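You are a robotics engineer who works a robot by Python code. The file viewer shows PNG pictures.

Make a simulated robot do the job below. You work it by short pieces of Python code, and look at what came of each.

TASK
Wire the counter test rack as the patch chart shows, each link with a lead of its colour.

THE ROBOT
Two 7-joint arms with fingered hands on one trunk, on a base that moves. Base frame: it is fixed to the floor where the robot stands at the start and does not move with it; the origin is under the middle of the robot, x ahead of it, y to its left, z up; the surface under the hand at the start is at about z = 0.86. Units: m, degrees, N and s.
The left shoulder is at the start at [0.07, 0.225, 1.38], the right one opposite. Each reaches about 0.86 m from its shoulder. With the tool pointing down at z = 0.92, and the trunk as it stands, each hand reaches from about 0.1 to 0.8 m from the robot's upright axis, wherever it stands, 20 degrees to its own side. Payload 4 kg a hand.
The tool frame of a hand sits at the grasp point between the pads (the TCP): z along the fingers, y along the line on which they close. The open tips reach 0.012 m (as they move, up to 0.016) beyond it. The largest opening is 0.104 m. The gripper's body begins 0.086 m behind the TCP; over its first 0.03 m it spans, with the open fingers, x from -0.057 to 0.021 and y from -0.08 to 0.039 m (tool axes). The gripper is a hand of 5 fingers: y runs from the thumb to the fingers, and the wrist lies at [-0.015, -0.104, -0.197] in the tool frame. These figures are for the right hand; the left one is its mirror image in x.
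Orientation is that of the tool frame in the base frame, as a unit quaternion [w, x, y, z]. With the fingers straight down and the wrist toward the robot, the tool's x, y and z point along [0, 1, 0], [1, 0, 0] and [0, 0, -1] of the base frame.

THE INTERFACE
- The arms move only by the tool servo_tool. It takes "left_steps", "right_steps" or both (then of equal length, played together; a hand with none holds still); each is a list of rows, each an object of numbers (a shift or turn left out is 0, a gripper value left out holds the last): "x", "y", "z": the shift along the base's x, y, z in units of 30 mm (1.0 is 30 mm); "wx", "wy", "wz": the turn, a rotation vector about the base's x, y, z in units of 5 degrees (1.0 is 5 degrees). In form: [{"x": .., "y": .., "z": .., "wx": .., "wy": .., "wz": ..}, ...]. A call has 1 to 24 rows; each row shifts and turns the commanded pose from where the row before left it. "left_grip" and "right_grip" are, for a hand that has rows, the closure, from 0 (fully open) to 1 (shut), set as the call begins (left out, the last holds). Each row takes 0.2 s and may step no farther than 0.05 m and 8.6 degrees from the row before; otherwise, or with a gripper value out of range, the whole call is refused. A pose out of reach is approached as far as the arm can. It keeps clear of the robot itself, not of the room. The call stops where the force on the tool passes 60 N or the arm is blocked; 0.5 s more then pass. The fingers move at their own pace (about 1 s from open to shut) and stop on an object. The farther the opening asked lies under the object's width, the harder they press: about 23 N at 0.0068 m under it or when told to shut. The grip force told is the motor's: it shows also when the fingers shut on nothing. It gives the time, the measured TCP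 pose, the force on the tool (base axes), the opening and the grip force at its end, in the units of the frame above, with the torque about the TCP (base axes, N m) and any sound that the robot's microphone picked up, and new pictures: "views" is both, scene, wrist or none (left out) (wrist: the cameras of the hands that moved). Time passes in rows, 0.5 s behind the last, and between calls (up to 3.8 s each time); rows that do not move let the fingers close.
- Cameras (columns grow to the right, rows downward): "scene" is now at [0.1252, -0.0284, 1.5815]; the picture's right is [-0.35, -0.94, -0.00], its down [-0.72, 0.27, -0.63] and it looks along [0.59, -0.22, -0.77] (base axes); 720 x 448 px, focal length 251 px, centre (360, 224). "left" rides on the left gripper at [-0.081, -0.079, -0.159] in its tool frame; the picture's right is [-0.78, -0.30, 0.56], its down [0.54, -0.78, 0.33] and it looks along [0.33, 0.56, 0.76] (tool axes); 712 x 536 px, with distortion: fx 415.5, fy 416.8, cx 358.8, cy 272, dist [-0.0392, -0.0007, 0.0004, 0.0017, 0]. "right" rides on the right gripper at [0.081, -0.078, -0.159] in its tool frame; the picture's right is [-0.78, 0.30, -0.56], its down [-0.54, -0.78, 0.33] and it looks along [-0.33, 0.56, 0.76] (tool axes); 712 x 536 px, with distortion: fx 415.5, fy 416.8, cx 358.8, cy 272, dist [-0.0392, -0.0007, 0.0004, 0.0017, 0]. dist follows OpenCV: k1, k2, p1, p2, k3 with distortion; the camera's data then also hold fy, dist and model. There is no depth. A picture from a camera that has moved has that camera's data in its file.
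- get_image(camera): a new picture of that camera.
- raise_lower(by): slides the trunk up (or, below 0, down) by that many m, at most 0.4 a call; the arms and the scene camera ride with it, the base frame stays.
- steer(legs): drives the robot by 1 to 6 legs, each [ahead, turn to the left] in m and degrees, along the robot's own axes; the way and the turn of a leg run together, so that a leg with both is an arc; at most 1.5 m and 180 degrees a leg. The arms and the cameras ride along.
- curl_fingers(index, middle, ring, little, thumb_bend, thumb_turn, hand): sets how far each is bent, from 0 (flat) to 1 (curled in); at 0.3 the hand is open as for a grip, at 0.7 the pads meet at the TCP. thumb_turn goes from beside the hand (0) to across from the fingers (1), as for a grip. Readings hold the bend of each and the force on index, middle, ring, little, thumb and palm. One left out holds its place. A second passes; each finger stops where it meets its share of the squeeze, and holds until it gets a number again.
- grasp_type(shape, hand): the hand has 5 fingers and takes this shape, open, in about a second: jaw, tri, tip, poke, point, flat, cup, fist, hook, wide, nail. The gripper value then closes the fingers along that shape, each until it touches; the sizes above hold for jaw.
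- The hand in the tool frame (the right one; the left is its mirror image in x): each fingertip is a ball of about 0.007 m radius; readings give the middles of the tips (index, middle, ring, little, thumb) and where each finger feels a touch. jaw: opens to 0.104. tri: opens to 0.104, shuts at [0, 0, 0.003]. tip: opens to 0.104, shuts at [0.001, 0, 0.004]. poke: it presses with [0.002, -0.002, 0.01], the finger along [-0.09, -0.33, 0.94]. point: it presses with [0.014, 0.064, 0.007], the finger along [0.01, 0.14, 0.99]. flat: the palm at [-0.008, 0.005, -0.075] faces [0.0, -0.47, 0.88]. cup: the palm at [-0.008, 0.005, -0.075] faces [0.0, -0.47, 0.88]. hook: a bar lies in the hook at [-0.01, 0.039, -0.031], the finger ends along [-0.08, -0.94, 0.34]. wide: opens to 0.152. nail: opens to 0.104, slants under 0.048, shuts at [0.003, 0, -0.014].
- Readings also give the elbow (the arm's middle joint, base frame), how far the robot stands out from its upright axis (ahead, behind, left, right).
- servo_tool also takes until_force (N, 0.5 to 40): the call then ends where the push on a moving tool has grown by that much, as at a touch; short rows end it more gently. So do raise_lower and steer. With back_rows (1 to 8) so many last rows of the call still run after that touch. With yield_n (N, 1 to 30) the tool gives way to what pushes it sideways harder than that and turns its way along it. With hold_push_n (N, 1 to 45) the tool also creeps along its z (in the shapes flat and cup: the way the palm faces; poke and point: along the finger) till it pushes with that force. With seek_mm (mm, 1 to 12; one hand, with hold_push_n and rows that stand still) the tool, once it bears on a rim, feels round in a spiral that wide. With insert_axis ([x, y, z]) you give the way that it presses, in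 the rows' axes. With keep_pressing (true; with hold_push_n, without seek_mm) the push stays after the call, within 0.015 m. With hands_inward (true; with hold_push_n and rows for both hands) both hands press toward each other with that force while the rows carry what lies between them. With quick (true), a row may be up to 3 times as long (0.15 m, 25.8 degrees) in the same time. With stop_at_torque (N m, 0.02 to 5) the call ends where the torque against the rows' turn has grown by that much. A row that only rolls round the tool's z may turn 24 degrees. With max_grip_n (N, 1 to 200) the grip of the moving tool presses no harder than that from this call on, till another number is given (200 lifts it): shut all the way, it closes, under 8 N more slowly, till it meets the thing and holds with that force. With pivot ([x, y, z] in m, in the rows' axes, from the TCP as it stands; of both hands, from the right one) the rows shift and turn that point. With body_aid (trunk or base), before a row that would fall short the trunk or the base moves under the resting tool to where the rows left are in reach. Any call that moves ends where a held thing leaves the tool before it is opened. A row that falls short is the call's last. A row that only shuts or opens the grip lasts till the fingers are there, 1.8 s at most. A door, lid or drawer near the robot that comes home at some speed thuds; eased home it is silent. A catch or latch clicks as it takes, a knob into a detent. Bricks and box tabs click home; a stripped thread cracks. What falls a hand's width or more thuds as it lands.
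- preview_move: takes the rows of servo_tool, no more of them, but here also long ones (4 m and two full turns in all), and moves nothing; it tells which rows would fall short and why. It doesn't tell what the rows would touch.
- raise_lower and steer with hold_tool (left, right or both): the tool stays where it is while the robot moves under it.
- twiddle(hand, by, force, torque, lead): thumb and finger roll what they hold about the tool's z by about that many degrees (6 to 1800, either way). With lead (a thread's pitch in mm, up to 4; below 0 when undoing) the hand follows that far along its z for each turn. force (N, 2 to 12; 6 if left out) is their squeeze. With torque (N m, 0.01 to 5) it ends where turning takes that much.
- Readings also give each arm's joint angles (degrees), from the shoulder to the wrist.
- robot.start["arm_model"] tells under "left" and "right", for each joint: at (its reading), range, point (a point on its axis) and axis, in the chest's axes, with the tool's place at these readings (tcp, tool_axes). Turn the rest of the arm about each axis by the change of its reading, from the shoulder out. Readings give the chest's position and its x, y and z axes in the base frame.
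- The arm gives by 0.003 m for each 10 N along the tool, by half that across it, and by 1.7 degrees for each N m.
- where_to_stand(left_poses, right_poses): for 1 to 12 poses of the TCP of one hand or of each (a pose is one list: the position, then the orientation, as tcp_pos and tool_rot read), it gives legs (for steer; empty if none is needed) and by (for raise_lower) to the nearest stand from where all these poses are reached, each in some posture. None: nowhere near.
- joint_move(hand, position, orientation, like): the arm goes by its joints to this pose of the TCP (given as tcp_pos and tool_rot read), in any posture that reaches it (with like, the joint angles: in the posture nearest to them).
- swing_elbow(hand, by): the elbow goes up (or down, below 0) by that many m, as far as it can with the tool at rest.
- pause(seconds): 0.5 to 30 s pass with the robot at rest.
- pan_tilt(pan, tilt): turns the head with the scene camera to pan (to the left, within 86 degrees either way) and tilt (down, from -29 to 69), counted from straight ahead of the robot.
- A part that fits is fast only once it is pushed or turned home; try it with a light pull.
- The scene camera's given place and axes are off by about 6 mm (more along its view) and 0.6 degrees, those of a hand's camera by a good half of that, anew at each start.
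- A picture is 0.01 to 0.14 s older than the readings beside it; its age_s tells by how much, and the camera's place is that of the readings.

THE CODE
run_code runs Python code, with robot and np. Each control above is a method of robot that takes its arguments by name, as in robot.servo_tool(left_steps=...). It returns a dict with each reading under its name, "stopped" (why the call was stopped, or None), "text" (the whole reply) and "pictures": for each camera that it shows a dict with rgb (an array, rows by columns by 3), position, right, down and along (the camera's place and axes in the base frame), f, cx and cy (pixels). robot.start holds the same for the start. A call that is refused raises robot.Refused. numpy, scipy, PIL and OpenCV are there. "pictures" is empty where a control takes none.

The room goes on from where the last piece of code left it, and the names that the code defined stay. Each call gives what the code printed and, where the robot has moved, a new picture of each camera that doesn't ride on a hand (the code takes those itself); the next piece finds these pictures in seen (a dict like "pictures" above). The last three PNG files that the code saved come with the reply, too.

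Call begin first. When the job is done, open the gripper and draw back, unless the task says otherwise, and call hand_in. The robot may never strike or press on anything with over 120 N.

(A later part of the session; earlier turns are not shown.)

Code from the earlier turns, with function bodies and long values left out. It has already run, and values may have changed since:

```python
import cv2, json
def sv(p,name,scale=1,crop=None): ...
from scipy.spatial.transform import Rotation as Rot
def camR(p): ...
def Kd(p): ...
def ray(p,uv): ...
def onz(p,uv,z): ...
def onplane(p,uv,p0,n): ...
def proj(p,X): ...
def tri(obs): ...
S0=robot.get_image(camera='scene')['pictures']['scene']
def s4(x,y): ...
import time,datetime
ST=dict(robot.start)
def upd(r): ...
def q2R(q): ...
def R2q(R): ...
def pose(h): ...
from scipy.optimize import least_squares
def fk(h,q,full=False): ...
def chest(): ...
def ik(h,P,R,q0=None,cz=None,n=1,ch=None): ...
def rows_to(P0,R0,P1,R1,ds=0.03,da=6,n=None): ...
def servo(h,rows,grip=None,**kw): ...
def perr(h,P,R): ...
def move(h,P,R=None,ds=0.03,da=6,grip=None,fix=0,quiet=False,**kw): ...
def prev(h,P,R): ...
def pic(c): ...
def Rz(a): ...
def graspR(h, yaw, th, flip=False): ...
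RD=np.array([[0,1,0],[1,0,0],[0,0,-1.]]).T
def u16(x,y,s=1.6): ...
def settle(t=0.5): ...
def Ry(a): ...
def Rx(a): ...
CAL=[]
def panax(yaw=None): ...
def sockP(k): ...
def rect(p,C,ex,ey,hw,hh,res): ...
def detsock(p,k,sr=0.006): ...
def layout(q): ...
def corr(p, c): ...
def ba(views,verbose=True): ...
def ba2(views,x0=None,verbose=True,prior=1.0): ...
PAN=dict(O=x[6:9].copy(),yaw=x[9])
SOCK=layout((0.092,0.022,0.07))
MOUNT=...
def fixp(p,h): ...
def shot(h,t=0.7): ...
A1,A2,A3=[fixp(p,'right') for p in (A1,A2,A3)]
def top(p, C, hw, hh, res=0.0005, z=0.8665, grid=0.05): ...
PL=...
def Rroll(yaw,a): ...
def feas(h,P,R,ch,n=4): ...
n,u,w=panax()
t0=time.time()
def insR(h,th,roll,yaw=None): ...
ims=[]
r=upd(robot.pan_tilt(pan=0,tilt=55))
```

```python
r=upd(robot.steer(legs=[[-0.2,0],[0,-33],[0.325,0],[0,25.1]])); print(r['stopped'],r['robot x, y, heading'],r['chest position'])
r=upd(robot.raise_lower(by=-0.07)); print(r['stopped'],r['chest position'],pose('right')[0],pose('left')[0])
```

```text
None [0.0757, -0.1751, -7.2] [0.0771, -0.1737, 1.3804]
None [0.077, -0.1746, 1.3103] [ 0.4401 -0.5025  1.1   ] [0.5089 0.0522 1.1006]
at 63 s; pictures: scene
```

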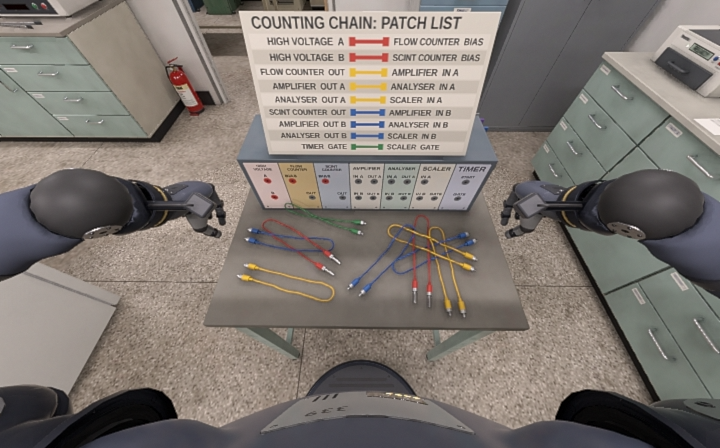

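```python
def W(d,lat,z):
    n,u,w=panax(); P=PAN['O']+u*lat-n*d; P[2]=z; return P
def go(h,P,R,**kw):
    t=prev(h,P,R)
    if 'every row is in reach' not in t: print('NOT IN REACH',t.split('\n')[0]); return None
    return move(h,P,R,**kw)
Y=Rz(PAN['yaw'])
LC=[]
for P,R in [(W(.15,-.33,1.03),Y@Rz(-15)@Ry(-35)@RD),(W(.14,-.18,1.0),Y@Rz(-5)@Ry(-35)@RD),(W(.12,-.27,1.0),graspR('left',PAN['yaw']-25,50)),(W(.10,-.18,1.0),insR('left',55,20)),(W(.17,-.12,1.03),Y@Rz(-30)@Ry(-20)@RD),(W(.15,-.3,1.03),Y@Rz(-55)@Ry(-30)@RD)]:
    if go('left',P,R) is not None: LC.append(shot('left',1.0))
go('left',W(.2,-.42,1.1),Y@RD)
for i,p in enumerate(LC):
    p['det']={k:d for k in SOCK for d in [detsock(p,k,0.009)] if d is not None}
    print(i,list(p['det']),np.mean([d[2]-sockP(k) for k,d in p['det'].items()],0)*1000)
sv(np.vstack([np.hstack([LC[0]['rgb'],LC[2]['rgb']]),np.hstack([LC[3]['rgb'],LC[-1]['rgb']])]),'a.png')
```

```text
left at [0.5812 0.014  1.0284] err 1.7mm 0.1deg F [0.3, 0.0, -0.9] q [15.5, 78.2, -52.1, 131.6, -27.2, -36.3, 95.4]
left at [ 0.5692 -0.1357  0.9989] err 2.0mm 0.3deg F [0.1, -0.6, -0.1] q [21.7, 39.6, -63.1, 128.3, -30.0, -70.1, 73.0]
left at [ 0.6039 -0.0505  1.002 ] err 2.3mm 0.4deg F [-0.3, 1.0, 0.4] q [9.9, 25.7, -33.1, 127.0, -17.7, -93.2, 111.6]
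left at [ 0.6096 -0.1421  0.9997] err 0.8mm 0.1deg F [-0.5, -0.5, 0.6] q [19.1, -1.0, -31.7, 111.7, -24.7, -112.4, 125.4]
left at [ 0.5346 -0.1897  1.0294] err 2.8mm 0.5deg F [1.2, 1.0, -0.3] q [37.5, 41.5, -63.3, 132.6, 11.5, -65.0, 50.9]
left at [ 0.5788 -0.0163  1.0313] err 2.1mm 0.4deg F [0.2, -0.1, 0.7] q [38.2, 77.4, -61.7, 113.6, 137.3, -19.5, -73.1]
left at [0.5409 0.1098 1.1003] err 3.1mm 0.2deg F [0.2, 0.5, 0.5] q [62.3, 91.6, -65.2, 134.9, 60.7, -61.7, 50.8]
0 ['HVB', 'FB', 'FO', 'SB', 'SO', 'AmIA', 'AmOA', 'AmIB', 'AmOB', 'AnIA'] [-0.0234 -0.1701  3.4739]
1 ['FO', 'SB', 'SO', 'AmIA', 'AmOA', 'AmIB', 'AmOB', 'AnIA', 'AnOA', 'AnIB', 'AnOB'] [0.1009 0.7338 2.124 ]
2 ['HVA', 'HVB', 'FB', 'FO', 'SB', 'SO'] [0.3148 2.2886 3.3311]
3 ['HVA', 'FB', 'FO', 'SB', 'SO', 'AmIA', 'AmIB'] [0.2202 1.6004 0.8791]
4 ['HVB', 'SO', 'AmOA', 'AmOB', 'AnIA', 'AnOA', 'AnIB', 'AnOB', 'ScIA', 'ScIB', 'ScG', 'TS', 'TG'] [0.2625 1.9085 4.4623]
5 ['HVB', 'SO', 'AmIA', 'AmOA', 'AmIB', 'AmOB', 'AnIA'] [0.3144 2.2854 4.3077]
at 87 s; pictures: scene, a.png
```

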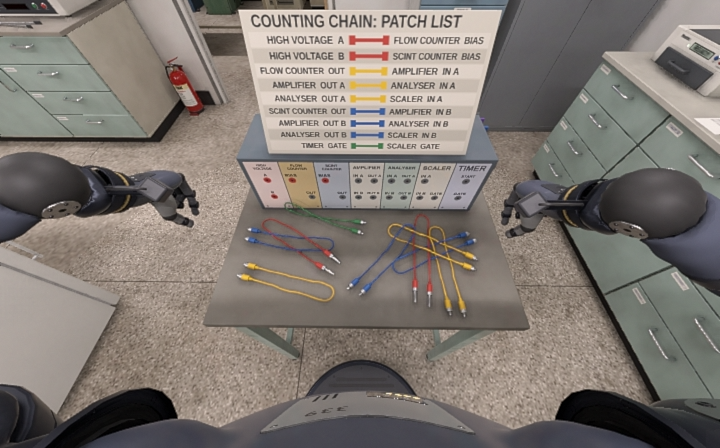

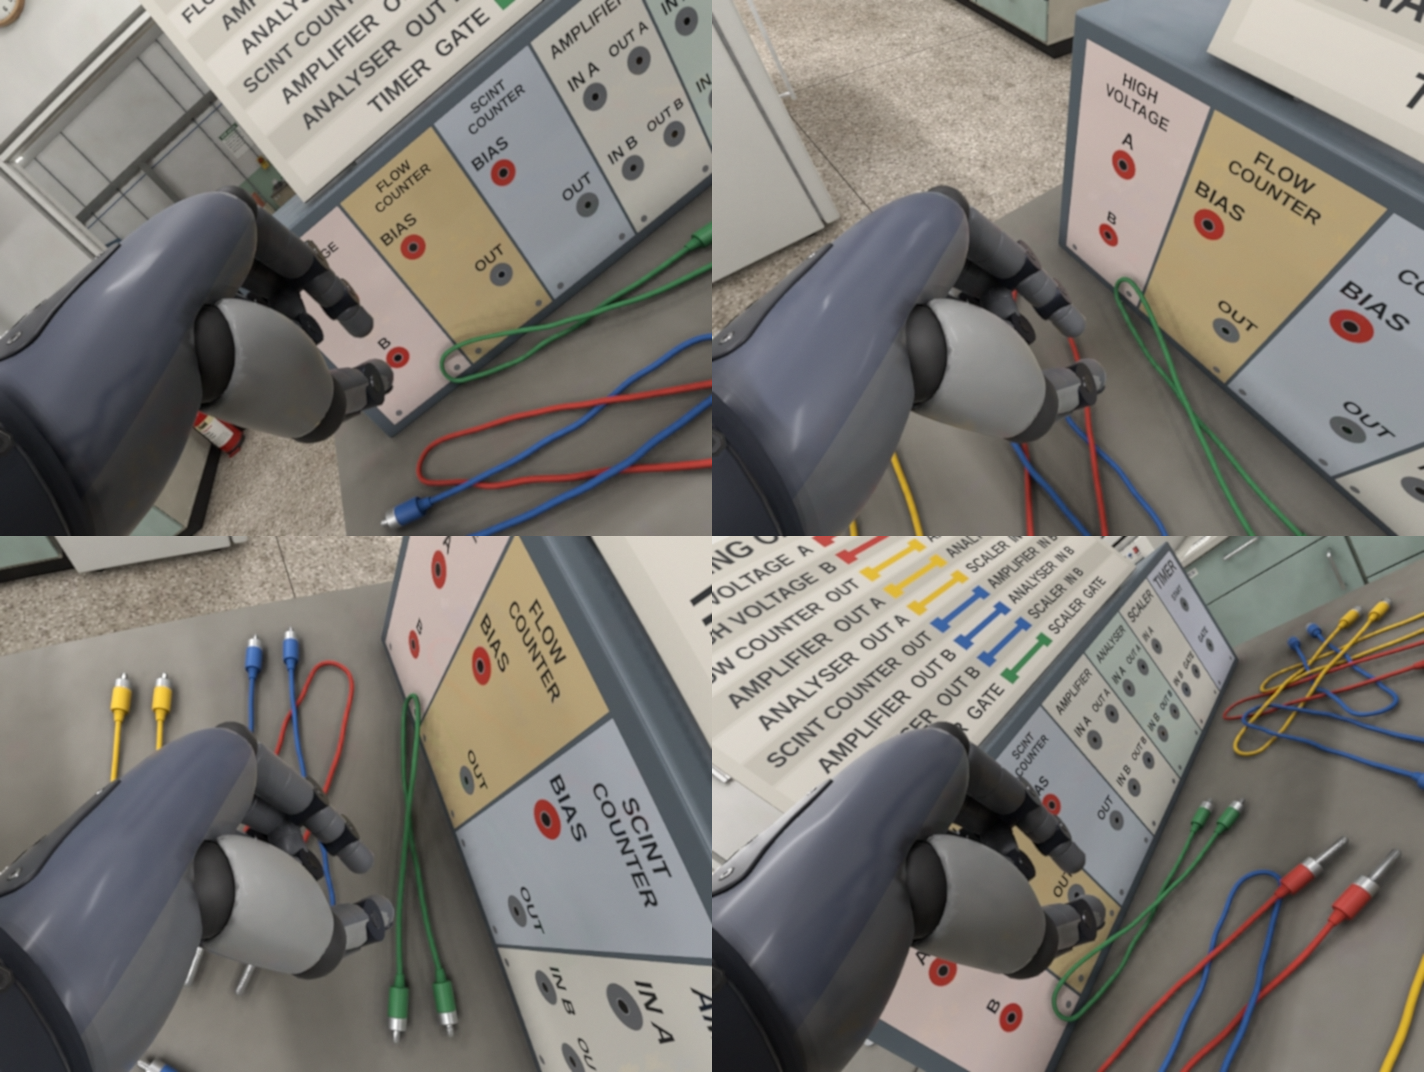

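```python
RC=[]
for P,R in [(W(.15,.10,1.0),Y@Rz(5)@Ry(-35)@RD),(W(.12,.13,1.0),graspR('right',PAN['yaw']+25,50)),(W(.10,.06,1.0),insR('right',55,20))]:
    if go('right',P,R) is not None: RC.append(shot('right',1.0))
go('right',W(.2,.28,1.1),Y@RD)
for p in RC: p['det']={k:d for k in SOCK for d in [detsock(p,k,0.004)] if d is not None}; print(list(p['det']),np.mean([d[2]-sockP(k) for k,d in p['det'].items()],0)*1000)
ALL=[fixp(p,'right') for p in CAL]+RC+LC
def ba3(views):
    nv=len(views)
    def f(x):
        n,u,w=panax(x[15]); out=[]
        for i,p in enumerate(views):
            q=corr(p,x[:6] if p['h']=='right' else x[6:12]); ks=list(p['det'])
            q['position']=q['position']+x[16+6*i:19+6*i]; 
            Rr=Rot.from_rotvec(x[19+6*i:22+6*i]).as_matrix(); q['right'],q['down'],q['along']=(Rr@camR(q)).T
            X=np.array([x[12:15]+u*SOCK[k][0]+w*SOCK[k][1] for k in ks])
            out.append((np.atleast_2d(proj(q,X))-np.array([p['det'][k][0] for k in ks])).ravel())
        return out
    x0=np.r_[np.zeros(12),PAN['O'],PAN['yaw'],np.zeros(6*nv)]
    sg=np.tile([0.0004]*3+[0.001]*3,nv)
    s=least_squares(lambda x:np.r_[np.concatenate(f(x))/0.2,x[:12]/np.tile([.004]*3+[.007]*3,2),x[16:]/sg],x0,x_scale=np.r_[[1e-3]*15,.1,[1e-3]*6*nv])
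    x=s.x; print(x[:3]*1000,np.degrees(x[3:6]),x[6:9]*1000,np.degrees(x[9:12]),x[12:16])
    for i,o in enumerate(f(x)): print(views[i]['h'],np.round(o.std(),2),np.round(x[16+6*i:19+6*i]*1000,2),np.round(np.degrees(x[19+6*i:22+6*i]),2))
    return x
for it in range(2):
    x=ba3(ALL); PAN=dict(O=x[12:15].copy(),yaw=x[15])
    for h,c in (('right',x[:6]),('left',x[6:12])): MOUNT[h]=(MOUNT[h][0]+MOUNT[h][1]@c[:3],MOUNT[h][1]@Rot.from_rotvec(c[3:6]).as_matrix())
    ALL=[fixp(p,p['h']) for p in ALL]
    for p in ALL: p['det']={k:d for k in SOCK for d in [detsock(p,k,0.003)] if d is not None}
print(MOUNT)
```

```text
NOT IN REACH right hand would fall short: row 1, 2, 3 (row 1: joint 4 at its end (1 is at the shoulder); short by 0.015 m and 3.0 degrees; another posture of the arm reaches the last pose; with body_aid the robot looks for a place from which the rows are in reach)
right at [ 0.5496 -0.4466  0.9986] err 2.0mm 0.5deg F [0.0, 0.7, 0.9] q [8.0, 28.2, -31.2, 128.0, -17.1, -92.6, 112.5]
right at [ 0.5769 -0.3787  1.0011] err 1.6mm 0.3deg F [0.2, -0.2, 0.1] q [17.9, 3.9, -28.4, 115.7, -21.3, -112.8, 125.0]
right at [ 0.4483 -0.5828  1.1008] err 1.5mm 0.3deg F [-0.2, 0.1, 0.2] q [-3.3, 62.4, 16.3, 134.0, 56.1, -86.8, 32.1]
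['AnOA', 'AnIB', 'AnOB', 'ScIA', 'ScIB', 'ScG', 'TS', 'TG'] [0.0655 0.4761 0.6187]
['AmOB', 'AnIA', 'AnOA', 'AnIB', 'AnOB', 'ScIA', 'ScIB', 'ScG', 'TS', 'TG'] [0.2703 1.9647 0.7767]
[ 0.7001 -0.179   0.4312] [ 0.0507 -0.1028 -0.0086] [1.1804 0.8957 4.4887] [-0.0482  0.2293  0.2112] [ 0.6855 -0.3335  0.9251 -7.7819]
right 0.06 [-0.15 -0.21 -0.38] [-0.06  0.06  0.01]
right 0.07 [ 0.72 -0.03 -0.17] [-0.04 -0.02  0.06]
right 0.06 [ 0.67  0.31 -0.14] [-0.01 -0.01  0.03]
right 0.05 [-0.18  0.02 -0.13] [-0.    0.01  0.01]
right 0.05 [ 0.34 -0.14 -0.04] [ 0.   -0.03 -0.05]
right 0.09 [0.18 0.28 0.14] [ 0.05 -0.03 -0.02]
right 0.06 [-0.44 -0.42  0.29] [-0.   -0.01 -0.03]
right 0.1 [-0.7   0.46  0.89] [ 0.07 -0.03  0.  ]
right 0.06 [ 0.24 -0.63  0.11] [-0.05 -0.02 -0.05]
left 0.05 [-0.13  0.31 -0.05] [-0.02  0.02  0.03]
left 0.07 [ 0.49 -0.31  0.32] [-0.05 -0.06 -0.05]
left 0.08 [-0.31 -0.19 -1.02] [-0.02  0.07 -0.03]
left 0.08 [ 0.25  0.39 -0.31] [0.04 0.   0.01]
left 0.07 [-0.54 -0.24  0.4 ] [ 0.05  0.   -0.02]
left 0.07 [-0.44  0.41  0.1 ] [-0.    0.02  0.  ]
[-0.0371  0.0335  0.0878] [-0.0008 -0.0017  0.0016] [0.0228 0.0312 0.1047] [0.0001 0.0046 0.003 ] [ 0.6855 -0.3335  0.925  -7.7847]
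right 0.05 [-0.15 -0.21 -0.38] [-0.06  0.06  0.01]
right 0.07 [ 0.71 -0.03 -0.18] [-0.04 -0.01  0.06]
right 0.06 [ 0.66  0.31 -0.15] [-0.01 -0.01  0.03]
right 0.05 [-0.19  0.02 -0.14] [-0.    0.01  0.01]
right 0.05 [ 0.34 -0.15 -0.04] [ 0.   -0.03 -0.05]
right 0.08 [0.18 0.27 0.13] [ 0.05 -0.03 -0.02]
right 0.06 [-0.45 -0.4   0.27] [-0.   -0.01 -0.03]
right 0.11 [-0.71  0.44  0.89] [ 0.07 -0.03  0.  ]
right 0.06 [ 0.25 -0.66  0.11] [-0.05 -0.02 -0.05]
left 0.05 [-0.13  0.32 -0.05] [-0.02  0.02  0.03]
left 0.07 [ 0.5  -0.32  0.31] [-0.05 -0.06 -0.05]
left 0.07 [-0.31 -0.19 -1.  ] [-0.02  0.07 -0.03]
left 0.08 [ 0.27  0.4  -0.3 ] [0.04 0.   0.01]
left 0.07 [-0.55 -0.23  0.41] [ 0.05  0.   -0.02]
left 0.07 [-0.43  0.44  0.11] [-0.    0.02  0.  ]
{'right': (array([ 0.0769, -0.0768, -0.157 ]), array([[-0.7741, -0.5348, -0.3389],
       [ 0.2927, -0.7769,  0.5575],
       [-0.5614,  0.3323,  0.7579]])), 'left': (array([-0.0799, -0.0775, -0.1545]), array([[-0.7751,  0.5382,  0.3311],
       [-0.301 , -0.7752,  0.5554],
       [ 0.5556,  0.3308,  0.7628]]))}
at 98 s; pictures: scene
```

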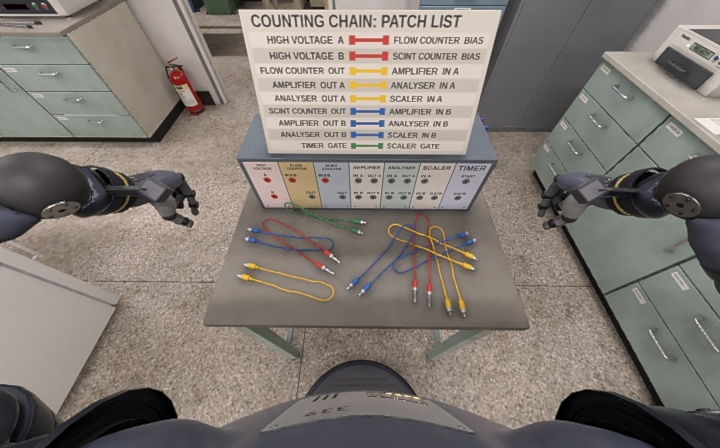

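```python
def crop(p,X,hw=40,s=6):
    uv=proj(p,X); M=np.array([[s,0,-(uv[0]-hw)*s],[0,s,-(uv[1]-hw)*s]],float)
    return cv2.warpAffine(p['rgb'],M,(2*hw*s,2*hw*s),flags=cv2.INTER_CUBIC),M
c5=ALL[5]; c6=ALL[6]
sv(np.hstack([c5['rgb'][30:160,40:170],c6['rgb'][150:280,0:130]]),'a.png',5)
A1,A2,A3=[fixp(p,'right') for p in (A1,A2,A3)]
sv(np.hstack([A2['rgb'][320:420,80:200],A2['rgb'][185:285,40:160]]),'b.png',6)
```

```text
at 98 s; pictures: a.png, b.png
```

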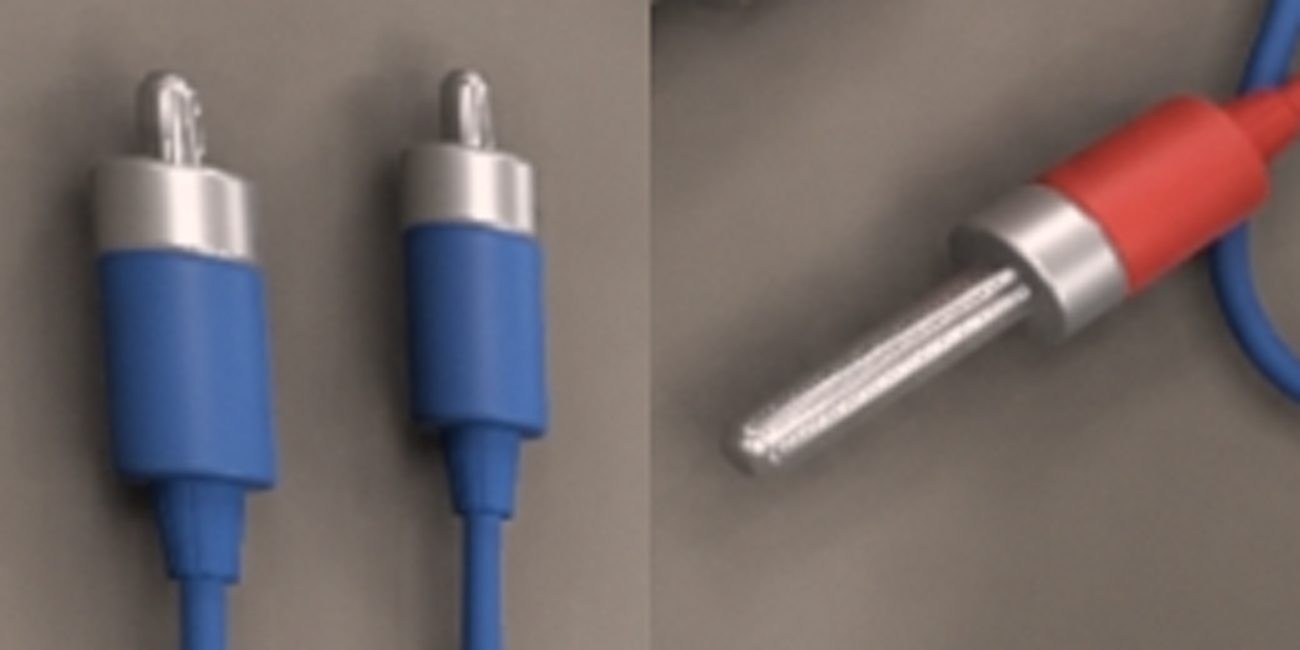

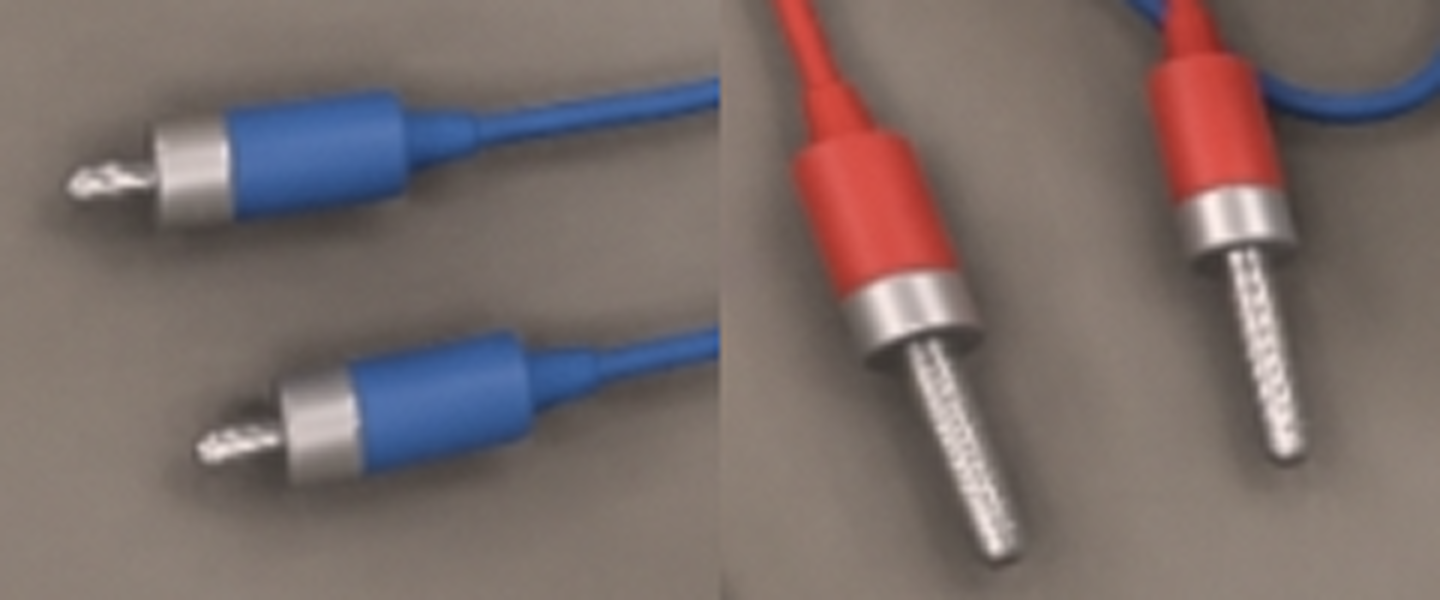

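```python
from scipy.optimize import minimize
def colmask(rgb,col):
    a=rgb.astype('f4'); r,g,b=a[...,0],a[...,1],a[...,2]; s=r+g+b+15
    if col=='b': v=(b-r)/s; lo,hi=0.04,0.17
    elif col=='g': v=(g-r)/s; lo,hi=0.01,0.15
    elif col=='r': v=(r-g)/s; lo,hi=0.10,0.28
    elif col=='y': v=(np.minimum(r,g*1.2)-b)/s; lo,hi=0.13,0.28
    return np.clip((v-lo)/(hi-lo),0,1)
DIM=dict(r=0.007,L=0.02,col=0.008,pin=0.010,pinr=0.0025,boot=0.01)
def pdir(yaw,pit=0): return Rz(yaw)@np.array([np.cos(np.radians(pit)),0,np.sin(np.radians(pit))])
ANG=np.linspace(0,2*np.pi,24,endpoint=False)
def circ(C,d,r):
    a=np.cross(d,[0.01,0.02,1.]); a/=np.linalg.norm(a); b=np.cross(d,a); return C+r*(np.outer(np.cos(ANG),a)+np.outer(np.sin(ANG),b))
def parts(C,d,D,red=False):
    # C centre of coloured barrel
    L,r=D['L'],D['r']; pl=0.030 if red else D['pin']; pr=0.003 if red else D['pinr']
    def seg(s0,r0,s1,r1): return np.vstack([circ(C+d*s0,d,r0),circ(C+d*s1,d,r1)])
    f=L/2+D['col']
    return [(seg(-L/2-D['boot']-0.006,0.0018,-L/2-D['boot'],0.0018),1),(seg(-L/2-D['boot'],0.0028,-L/2,0.0042),1),(seg(-L/2,r,L/2,r),1),(seg(L/2,r,f,r),0),
            (np.vstack([seg(f,pr,f+pl-pr,pr),circ(C+d*(f+pl-0.3*pr),d,pr*0.7),circ(C+d*(f+pl),d,pr*0.05)]),0)]
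def render(p,C,d,D,box,ss=4,red=False):
    x0,y0,x1,y1=box; im=np.zeros(((y1-y0)*ss,(x1-x0)*ss),np.uint8)
    ps=parts(C,d,D,red)
    if np.dot(p['position']-(C+d*D['L']/2),d)<0: ps=ps[::-1]
    for X,v in ps:
        uv=(proj(p,X)-[x0,y0]+0.5)*ss-0.5
        cv2.fillConvexPoly(im,cv2.convexHull(np.round(uv*16).astype(np.int32)),255*v,cv2.LINE_AA,4)
    return cv2.resize(im,(x1-x0,y1-y0),interpolation=cv2.INTER_AREA).astype('f4')/255
def boxof(p,C,rad=0.032):
    uv=proj(p,C); k=int(p['f']*rad/np.dot(C-p['position'],p['along']))+3; H,Wd=p['rgb'].shape[:2]
    return (max(0,int(uv[0])-k),max(0,int(uv[1])-k),min(Wd,int(uv[0])+k),min(H,int(uv[1])+k))
def fitplug(views,col,x0,model,steps,wts=None,prior=None):
    # model(x)->(C,d,D)
    x=np.array(x0,float); steps=np.array(steps,float)
    for blur in (4,2,0.8):
        C,d,D=model(x); bx=[boxof(p,C) for p in views]
        ms=[colmask(p['rgb'][b[1]:b[3],b[0]:b[2]],col) for p,b in zip(views,bx)]
        ws=[1.0 if wts is None or wts[i] is None else wts[i][b[1]:b[3],b[0]:b[2]] for i,b in enumerate(bx)]
        def f(y):
            C,d,D=model(x+y*steps)
            o=[cv2.GaussianBlur((render(p,C,d,D,b)-m)*w_,(0,0),blur).ravel() for p,b,m,w_ in zip(views,bx,ms,ws)]
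            if prior is not None: o.append(prior(x+y*steps))
            return np.concatenate(o)
        def jac(y): return np.array([(f(y+e*0.3)-f(y-e*0.3))/0.6 for e in np.eye(len(y))]).T
        s=least_squares(f,np.zeros(len(x)),jac=jac,max_nfev=12,x_scale=1.0,method='lm'); x=x+s.x*steps
    return x,s.cost
def overlay(p,C,d,red=False,hw=None,size=420,extra=()):
    if hw is None: hw=int(p['f']*(0.05 if red else 0.04)/np.dot(C-p['position'],p['along']))
    s=size/(2*hw); uv=proj(p,C+d*(0.012 if red else 0.004)); M=np.array([[s,0,-(uv[0]-hw)*s],[0,s,-(uv[1]-hw)*s]],float)
    im=cv2.warpAffine(p['rgb'],M,(size,size),flags=cv2.INTER_CUBIC)
    for X,v in parts(C,d,DIM,red)[1:]:
        q=proj(p,X)*s+M[:,2]; cv2.polylines(im,[cv2.convexHull(np.round(q*16).astype(np.int32))],True,(255,0,255),1,cv2.LINE_AA,4)
    for X in extra:
        q=proj(p,X)*s+M[:,2]; cv2.drawMarker(im,(int(round(q[0])),int(round(q[1]))),(0,255,255),cv2.MARKER_CROSS,12,1)
    return im
t0=time.time()
def mdl(x): return x[:3],pdir(x[3],x[4]),dict(DIM,r=x[5],L=x[6])
ims=[]
for col,vs,x0 in [('b',[c5,A2,A3],(0.454,-0.212,0.865,127)),('b',[c5,A2,A3],(0.433,-0.24,0.865,125)),('g',[c6,ALL[1],ALL[12],A2],(0.619,-0.22,0.865,-120))]:
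    x,c=fitplug(vs,col,list(x0)+[0,0.007,0.02],mdl,[1e-3,1e-3,1e-3,3,3,5e-4,1e-3]); print(x,c)
    ims.append(np.hstack([overlay(p,x[:3],pdir(x[3],x[4])) for p in vs[:3]]))
sv(np.vstack(ims),'a.png'); print(time.time()-t0)
```

```text
[  0.4549  -0.2046   0.8686 126.2046  -0.6368   0.0066   0.0196] 1246.378903064859
[  0.435   -0.2329   0.8688 127.1233  -0.5137   0.0067   0.0197] 1382.8551181539945
[   0.6174   -0.2218    0.8664 -119.3659    0.2281    0.0067    0.0204] 1338.4739935501934
16.239752769470215
at 98 s; pictures: a.png
```

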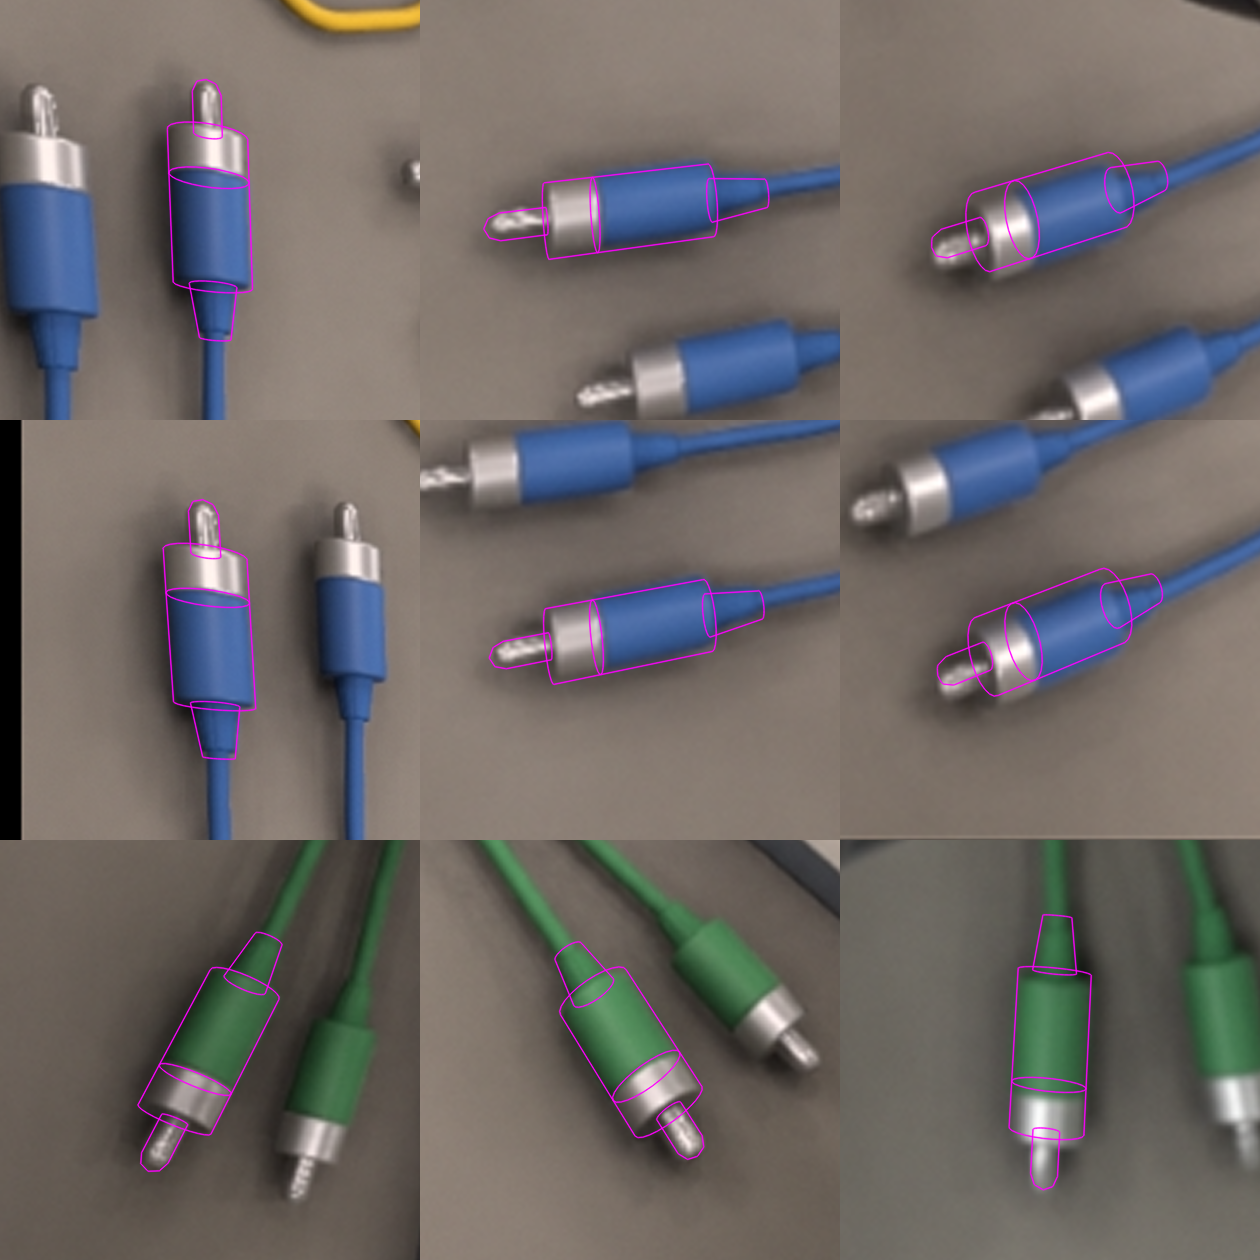

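```python
DIM['r']=0.0066
ZP=0.8666
PP={'right':np.array([0.0008,0,0.0034]),'left':np.array([-0.0008,0,0.0034])}
def gcl(gap): return 1-gap/0.104
def tcp_for(h,C,R): return np.array(C)-R@PP[h]
def fit_table(p,col,x0,free_z=False,wts=None):
    vs=p if isinstance(p,list) else [p]
    if free_z:
        x,c=fitplug(vs,col,[x0[0],x0[1],ZP,x0[2],0],lambda x:(x[:3],pdir(x[3],x[4]),DIM),[1e-3,1e-3,1e-3,3,3],wts=wts); return x[:3],x[3],x[4]
    x,c=fitplug(vs,col,x0,lambda x:(np.array([x[0],x[1],ZP]),pdir(x[2]),DIM),[1e-3,1e-3,3],wts=wts)
    return np.array([x[0],x[1],ZP]),x[2],0.
h='right'; C=np.array([0.4549,-0.2046,ZP]); yaw=126.2
R=graspR(h,yaw,55)
go(h,(0.46,-0.33,1.03),graspR(h,110,70))
go(h,tcp_for(h,C,R)+[0,0,0.05]-0.02*pdir(yaw),R,grip=gcl(0.022))
p=shot(h); C,yaw,_=fit_table(p,'b',[C[0],C[1],yaw]); print(C,yaw,ST['right_finger_gap'],ST['right_fingertips'])
sv(np.hstack([p['rgb'],overlay(p,C,pdir(yaw),size=536)]),'a.png')
```

```text
right at [ 0.4603 -0.3286  1.0298] err 1.4mm 0.3deg F [0.0, 0.3, -0.1] q [16.2, 39.4, -24.8, 133.1, 51.4, -79.3, 30.7]
right at [ 0.4674 -0.224   0.918 ] err 1.7mm 0.1deg F [0.1, 0.9, -0.2] q [15.3, 25.5, -36.5, 106.5, 62.7, -64.7, 5.3]
[ 0.4544 -0.1998  0.8666] 141.57314861338745 0.0221 [[-0.0004, 0.0184, 0.0039], [-0.0091, -0.0042, -0.0465], [-0.0251, -0.0068, -0.0551], [-0.0364, -0.0077, -0.0613], [-0.0002, -0.0189, 0.0034]]
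at 103 s; pictures: scene, a.png
```

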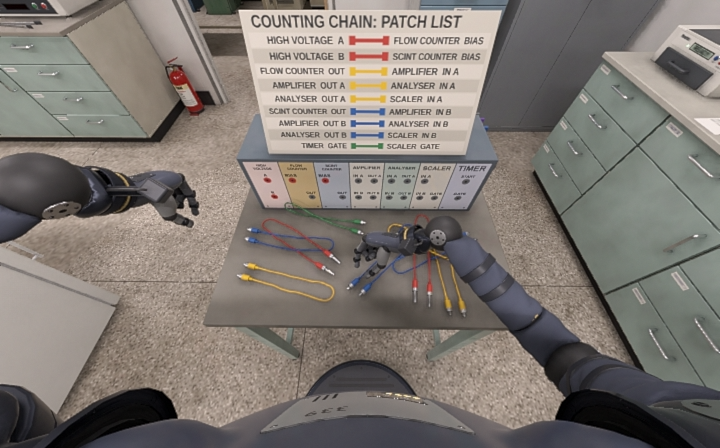

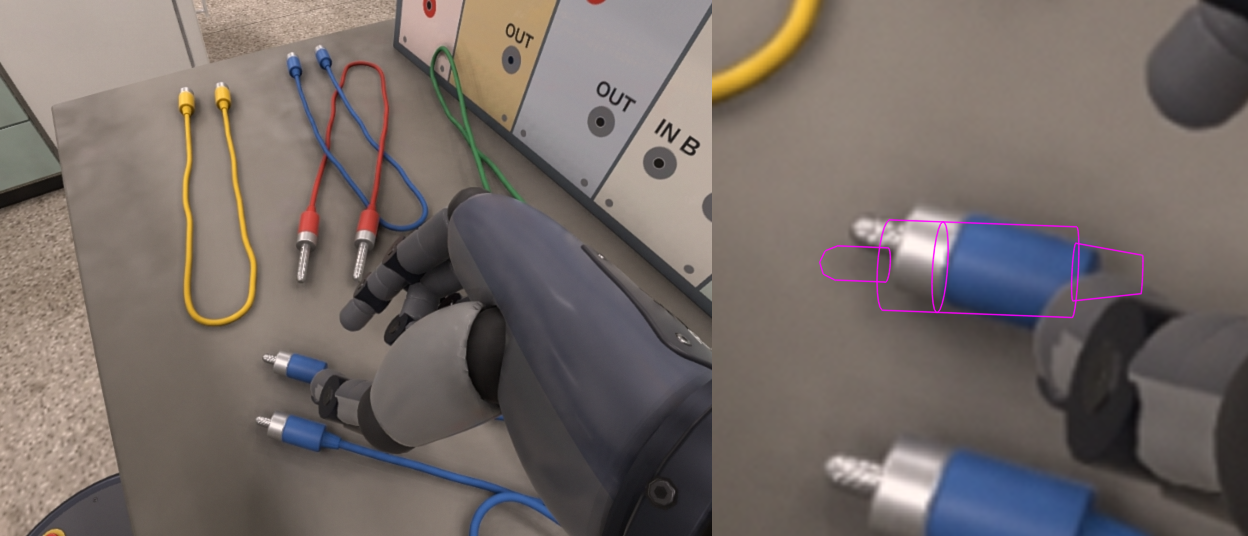

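```python
C=np.array([0.4549,-0.2046,ZP]); yaw=126.2
go(h,tcp_for(h,C,R)+[0,0,0.045]-0.045*pdir(yaw),R)
p=shot(h); C,yaw,_=fit_table(p,'b',[C[0],C[1],yaw]); print(C,yaw)
o1=overlay(p,C,pdir(yaw),size=536)
R=graspR(h,yaw,55)
go(h,tcp_for(h,C,R)+[0,0,0.025],R); settle()
move(h,tcp_for(h,C,R)+[0,0,0.005],R,ds=0.01,until_force=4)
p=shot(h); print(pose(h)[0]-tcp_for(h,C,R),ST['right_mean force'],ST['right_finger forces'])
sv(np.hstack([o1,p['rgb'],overlay(p,C,pdir(yaw),size=536)]),'a.png')
```

```text
right at [ 0.4835 -0.2449  0.9152] err 2.3mm 0.2deg F [0.5, 0.2, 0.0] q [16.8, 26.6, -35.1, 103.2, 66.3, -64.9, 1.7]
[ 0.4565 -0.2034  0.8666] 126.8336482218243
right at [ 0.4575 -0.2056  0.8939] err 0.6mm 0.2deg F [0.1, -0.8, 0.4] q [13.4, 23.5, -38.9, 104.5, 60.0, -61.8, 4.0]
right at [ 0.4586 -0.204   0.8743] err 1.7mm 0.2deg F [-1.1, 0.3, 0.2] q [12.8, 22.9, -39.5, 101.3, 60.4, -59.7, 1.1]
[0.0005 0.0015 0.0057] [0.12, -0.2, -0.13] [0.0, 0.0, 0.0, 0.0, 0.0, 0.0]
at 108 s; pictures: scene, a.png
```

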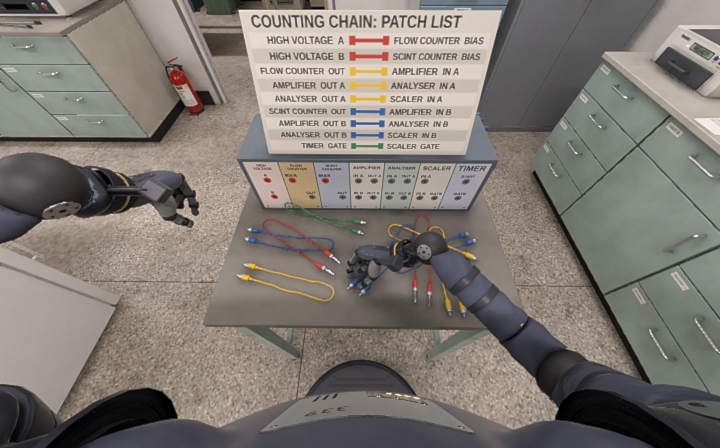

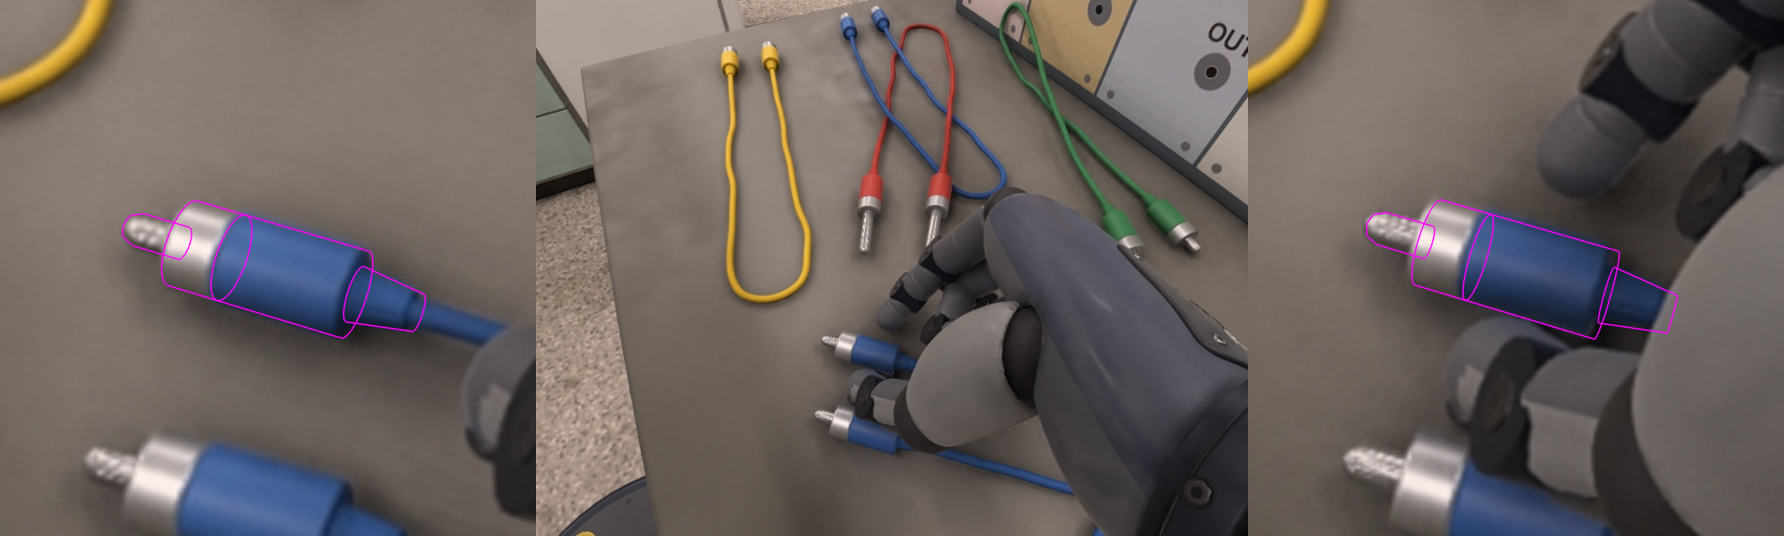

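```python
r=move(h,tcp_for(h,C,R)+[0,0,-0.004],R,ds=0.002,until_force=2.5)
r=settle(); print(r['text']); print(pose(h)[0]-tcp_for(h,C,R))
```

```text
STOP: stopped in row 3 (right hand): the force on the tool changed by as much as was asked; the commanded pose now lies on the row's line, as far along as the tool got
right at [ 0.4584 -0.2049  0.8734] err 8.5mm 0.1deg F [-0.4, -0.2, 2.0] q [12.8, 22.9, -39.5, 101.0, 60.5, -59.5, 0.9]
time_s: 109.4
left_tcp_pos: [0.5405, 0.1098, 1.1005]
left_tool_rot: [-0.001, 0.754, 0.657, 0.0]
left_force: [-0.3, 0.2, 1.0]
left_mean force: [0.01, -0.33, -0.06]
left_torque: [-0.01, -0.01, -0.01]
left_finger_gap: 0.0122
left_finger_force: 0.1
left_shape: tip
left_bend: [0.65, 0.93, 0.95, 0.96, 0.66, 1.0]
left_finger forces: [0.0, 0.0, 0.0, 0.0, 0.0, 0.0]
left_fingertips: [[-0.0007, 0.0132, 0.0037], [0.0081, -0.0039, -0.0473], [0.0246, -0.0078, -0.0549], [0.0369, -0.0081, -0.062], [-0.0006, -0.0147, 0.0027]]
left_joint angles: [62.2, 91.6, -65.3, 135.0, 60.5, -61.5, 50.8]
left_elbow: [0.2268, 0.3668, 1.312]
right_tcp_pos: [0.4583, -0.2048, 0.8735]
right_tool_rot: [-0.268, 0.427, 0.853, 0.135]
right_force: [0.0, 0.4, 1.3]
right_mean force: [-0.2, -0.22, 1.51]
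right_torque: [-0.02, 0.08, -0.01]
right_finger_gap: 0.0222
right_finger_force: 0.1
right_shape: tip
right_bend: [0.61, 0.93, 0.95, 0.96, 0.62, 1.0]
right_finger forces: [0.1, 0.2, 0.0, 0.1, 1.6, 0.0]
right_fingertips: [[-0.0004, 0.0184, 0.0039], [-0.0091, -0.0042, -0.0465], [-0.0251, -0.0068, -0.0551], [-0.0364, -0.0077, -0.0613], [0.0001, -0.0185, 0.0035]]
right_touch: [-, -, -, -, [-0.0053, -0.0214, 0.0106]]
right_joint angles: [12.8, 22.9, -39.5, 101.0, 60.5, -59.5, 0.9]
right_elbow: [0.1881, -0.5324, 1.0127]
trunk travel left (down, up): [-0.804, 0.136]
robot x, y, heading: [0.0757, -0.1751, -7.2]
stands out: [0.468, 0.27, 0.624, 0.418]
chest position: [0.0766, -0.1737, 1.3102]
chest axes: [[0.9921, -0.1252, 0.0], [0.1252, 0.9921, -0.0001], [0.0, 0.0001, 1.0]]
head pan, tilt: [0.1, 55.1]
[0.0002 0.0007 0.0046]
at 109 s; pictures: scene
```

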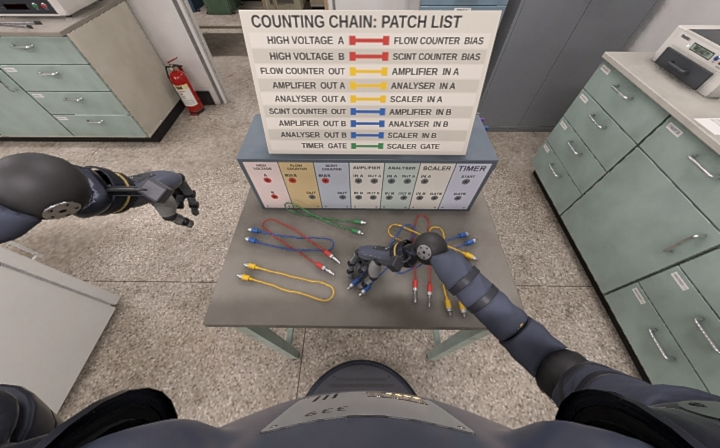

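```python
ZP=0.8682
def info(h): print(h,'P',pose(h)[0],'gap',ST[h+'_finger_gap'],'grip',ST[h+'_finger_force'],'F',ST.get(h+'_mean force'),'T',ST[h+'_torque'],'ff',ST[h+'_finger forces'],'tips',ST[h+'_fingertips'][0],ST[h+'_fingertips'][4],[l for l in ST['text'].split('\n') if h+'_touch' in l or 'sound' in l])
servo(h,[{}]*4,grip=1.0); info(h)
p1=shot(h)
move(h,pose(h)[0]+[0,0,0.03],R,ds=0.008); p=shot(h); info(h)
P_,R_=pose(h)
sv(np.hstack([overlay(p1,C,pdir(yaw),size=536),p['rgb'],overlay(p,P_+R_@PP[h],pdir(yaw),size=536)]),'a.png')
```

```text
right P [ 0.4582 -0.2046  0.8736] gap 0.011 grip 9.7 F [-0.11, 0.15, 1.05] T [-0.02, 0.04, 0.02] ff [8.7, 0.0, 0.0, 0.1, 8.7, 0.0] tips [0.0017, 0.0096, 0.0032] [-0.0001, -0.0114, 0.0024] ['right_touch: [[0.0, 0.0062, 0.0048], -, -, -, [0.0001, -0.0068, 0.0033]]']
right at [ 0.4575 -0.2052  0.9015] err 2.4mm 0.6deg F [-0.3, 1.3, 0.7] q [14.2, 23.6, -38.8, 105.3, 60.3, -63.0, 5.5]
right P [ 0.4575 -0.205   0.9014] gap 0.0108 grip 9.9 F [0.15, 0.21, -0.13] T [-0.03, 0.02, 0.0] ff [8.6, 0.1, 0.1, 0.0, 8.3, 0.1] tips [0.002, 0.0112, 0.0039] [0.001, -0.0125, 0.0018] ['right_touch: [[0.0008, 0.0054, 0.0049], -, -, -, [-0.0002, -0.0068, 0.0035]]']
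at 114 s; pictures: scene, a.png
```

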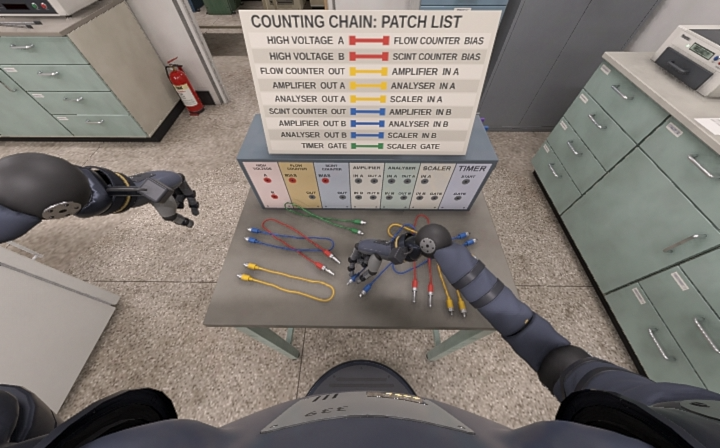

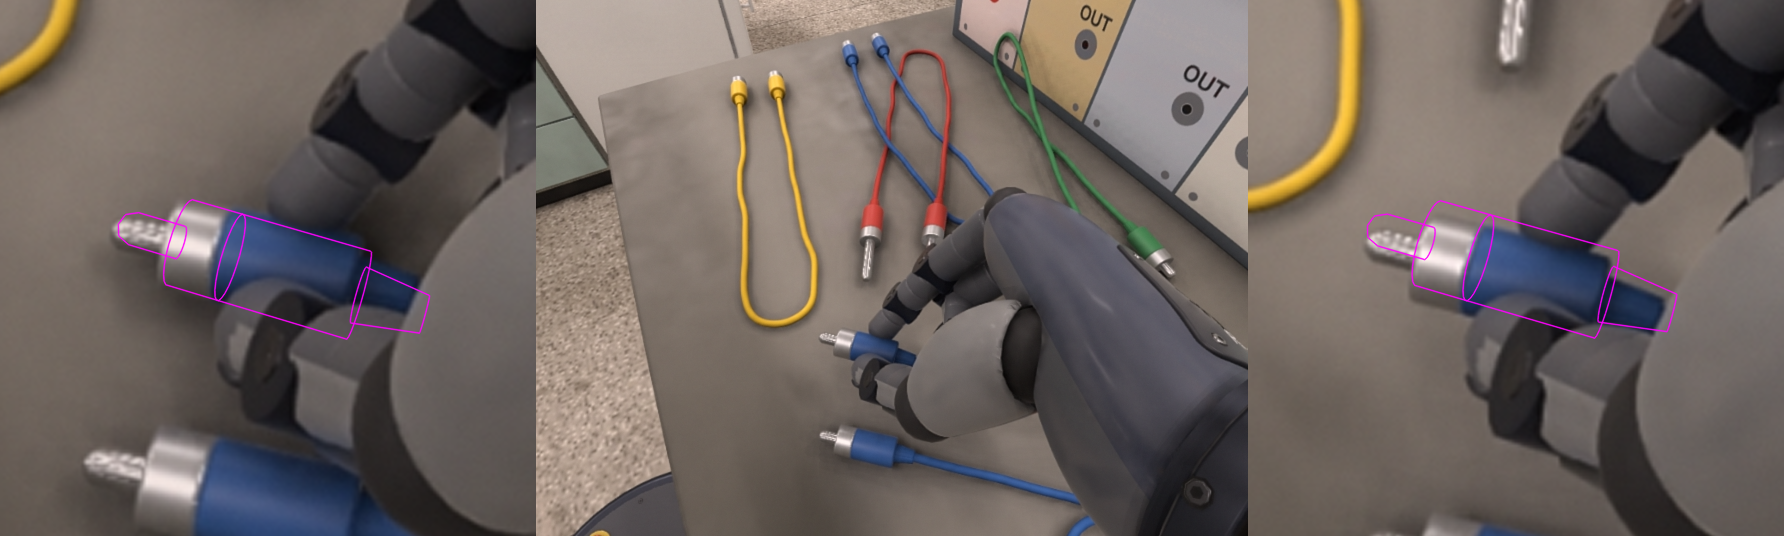

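```python
move(h,pose(h)[0]+[0,-0.01,0.04],R,ds=0.015,grip=1.0); info(h)
go(h,W(0.17,-0.07,0.96),graspR(h,55,55),ds=0.02,da=5); info(h)
Ri=insR(h,55,15)
go(h,W(0.08,SOCK['AmOB'][0],0.93),Ri,ds=0.02,da=5); p=shot(h); info(h)
P_,R_=pose(h)
sv(np.hstack([p['rgb'],overlay(p,P_+R_@PP[h],pdir(PAN['yaw']),size=536)]),'a.png')
```

```text
right at [ 0.4584 -0.2147  0.9415] err 1.0mm 0.6deg F [-0.2, -0.4, 0.0] q [16.6, 25.6, -37.4, 111.1, 61.3, -67.6, 10.0]
right P [ 0.4584 -0.2147  0.9415] gap 0.0108 grip 10.4 F [0.15, 0.21, -0.13] T [-0.02, 0.0, -0.01] ff [8.4, 0.0, 0.0, 0.1, 8.3, 0.0] tips [0.002, 0.0112, 0.0039] [0.001, -0.0125, 0.0018] ['right_touch: [[0.0008, 0.0064, 0.0048], -, -, -, [-0.0001, -0.0071, 0.0033]]']
right at [ 0.5256 -0.2441  0.9606] err 3.2mm 0.4deg F [-0.1, 0.3, -0.2] q [4.3, 12.5, -41.7, 123.5, -15.4, -77.1, 84.1]
right P [ 0.5256 -0.2441  0.9606] gap 0.0109 grip 10.2 F [0.15, 0.21, -0.13] T [0.0, -0.01, -0.01] ff [8.3, 0.0, 0.0, 0.1, 8.2, 0.1] tips [0.002, 0.0112, 0.0039] [0.001, -0.0125, 0.0018] ['right_touch: [[0.0008, 0.0058, 0.0049], -, -, -, [0.0003, -0.0071, 0.0041]]']
right at [ 0.613  -0.2712  0.9283] err 4.3mm 0.2deg F [0.9, 0.3, -0.4] q [25.8, -2.7, -47.1, 90.1, -22.3, -107.0, 144.2]
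right P [ 0.6127 -0.2713  0.9283] gap 0.0089 grip 10.5 F [-0.55, 0.16, -0.27] T [-0.01, 0.0, -0.03] ff [8.5, 0.0, 0.1, 0.0, 8.7, 0.1] tips [0.0025, 0.0103, 0.0033] [0.0013, -0.0119, 0.0034] ['right_touch: [[0.0012, 0.0063, 0.0052], -, -, -, [-0.0003, -0.0069, 0.0035]]']
at 125 s; pictures: scene, a.png
```

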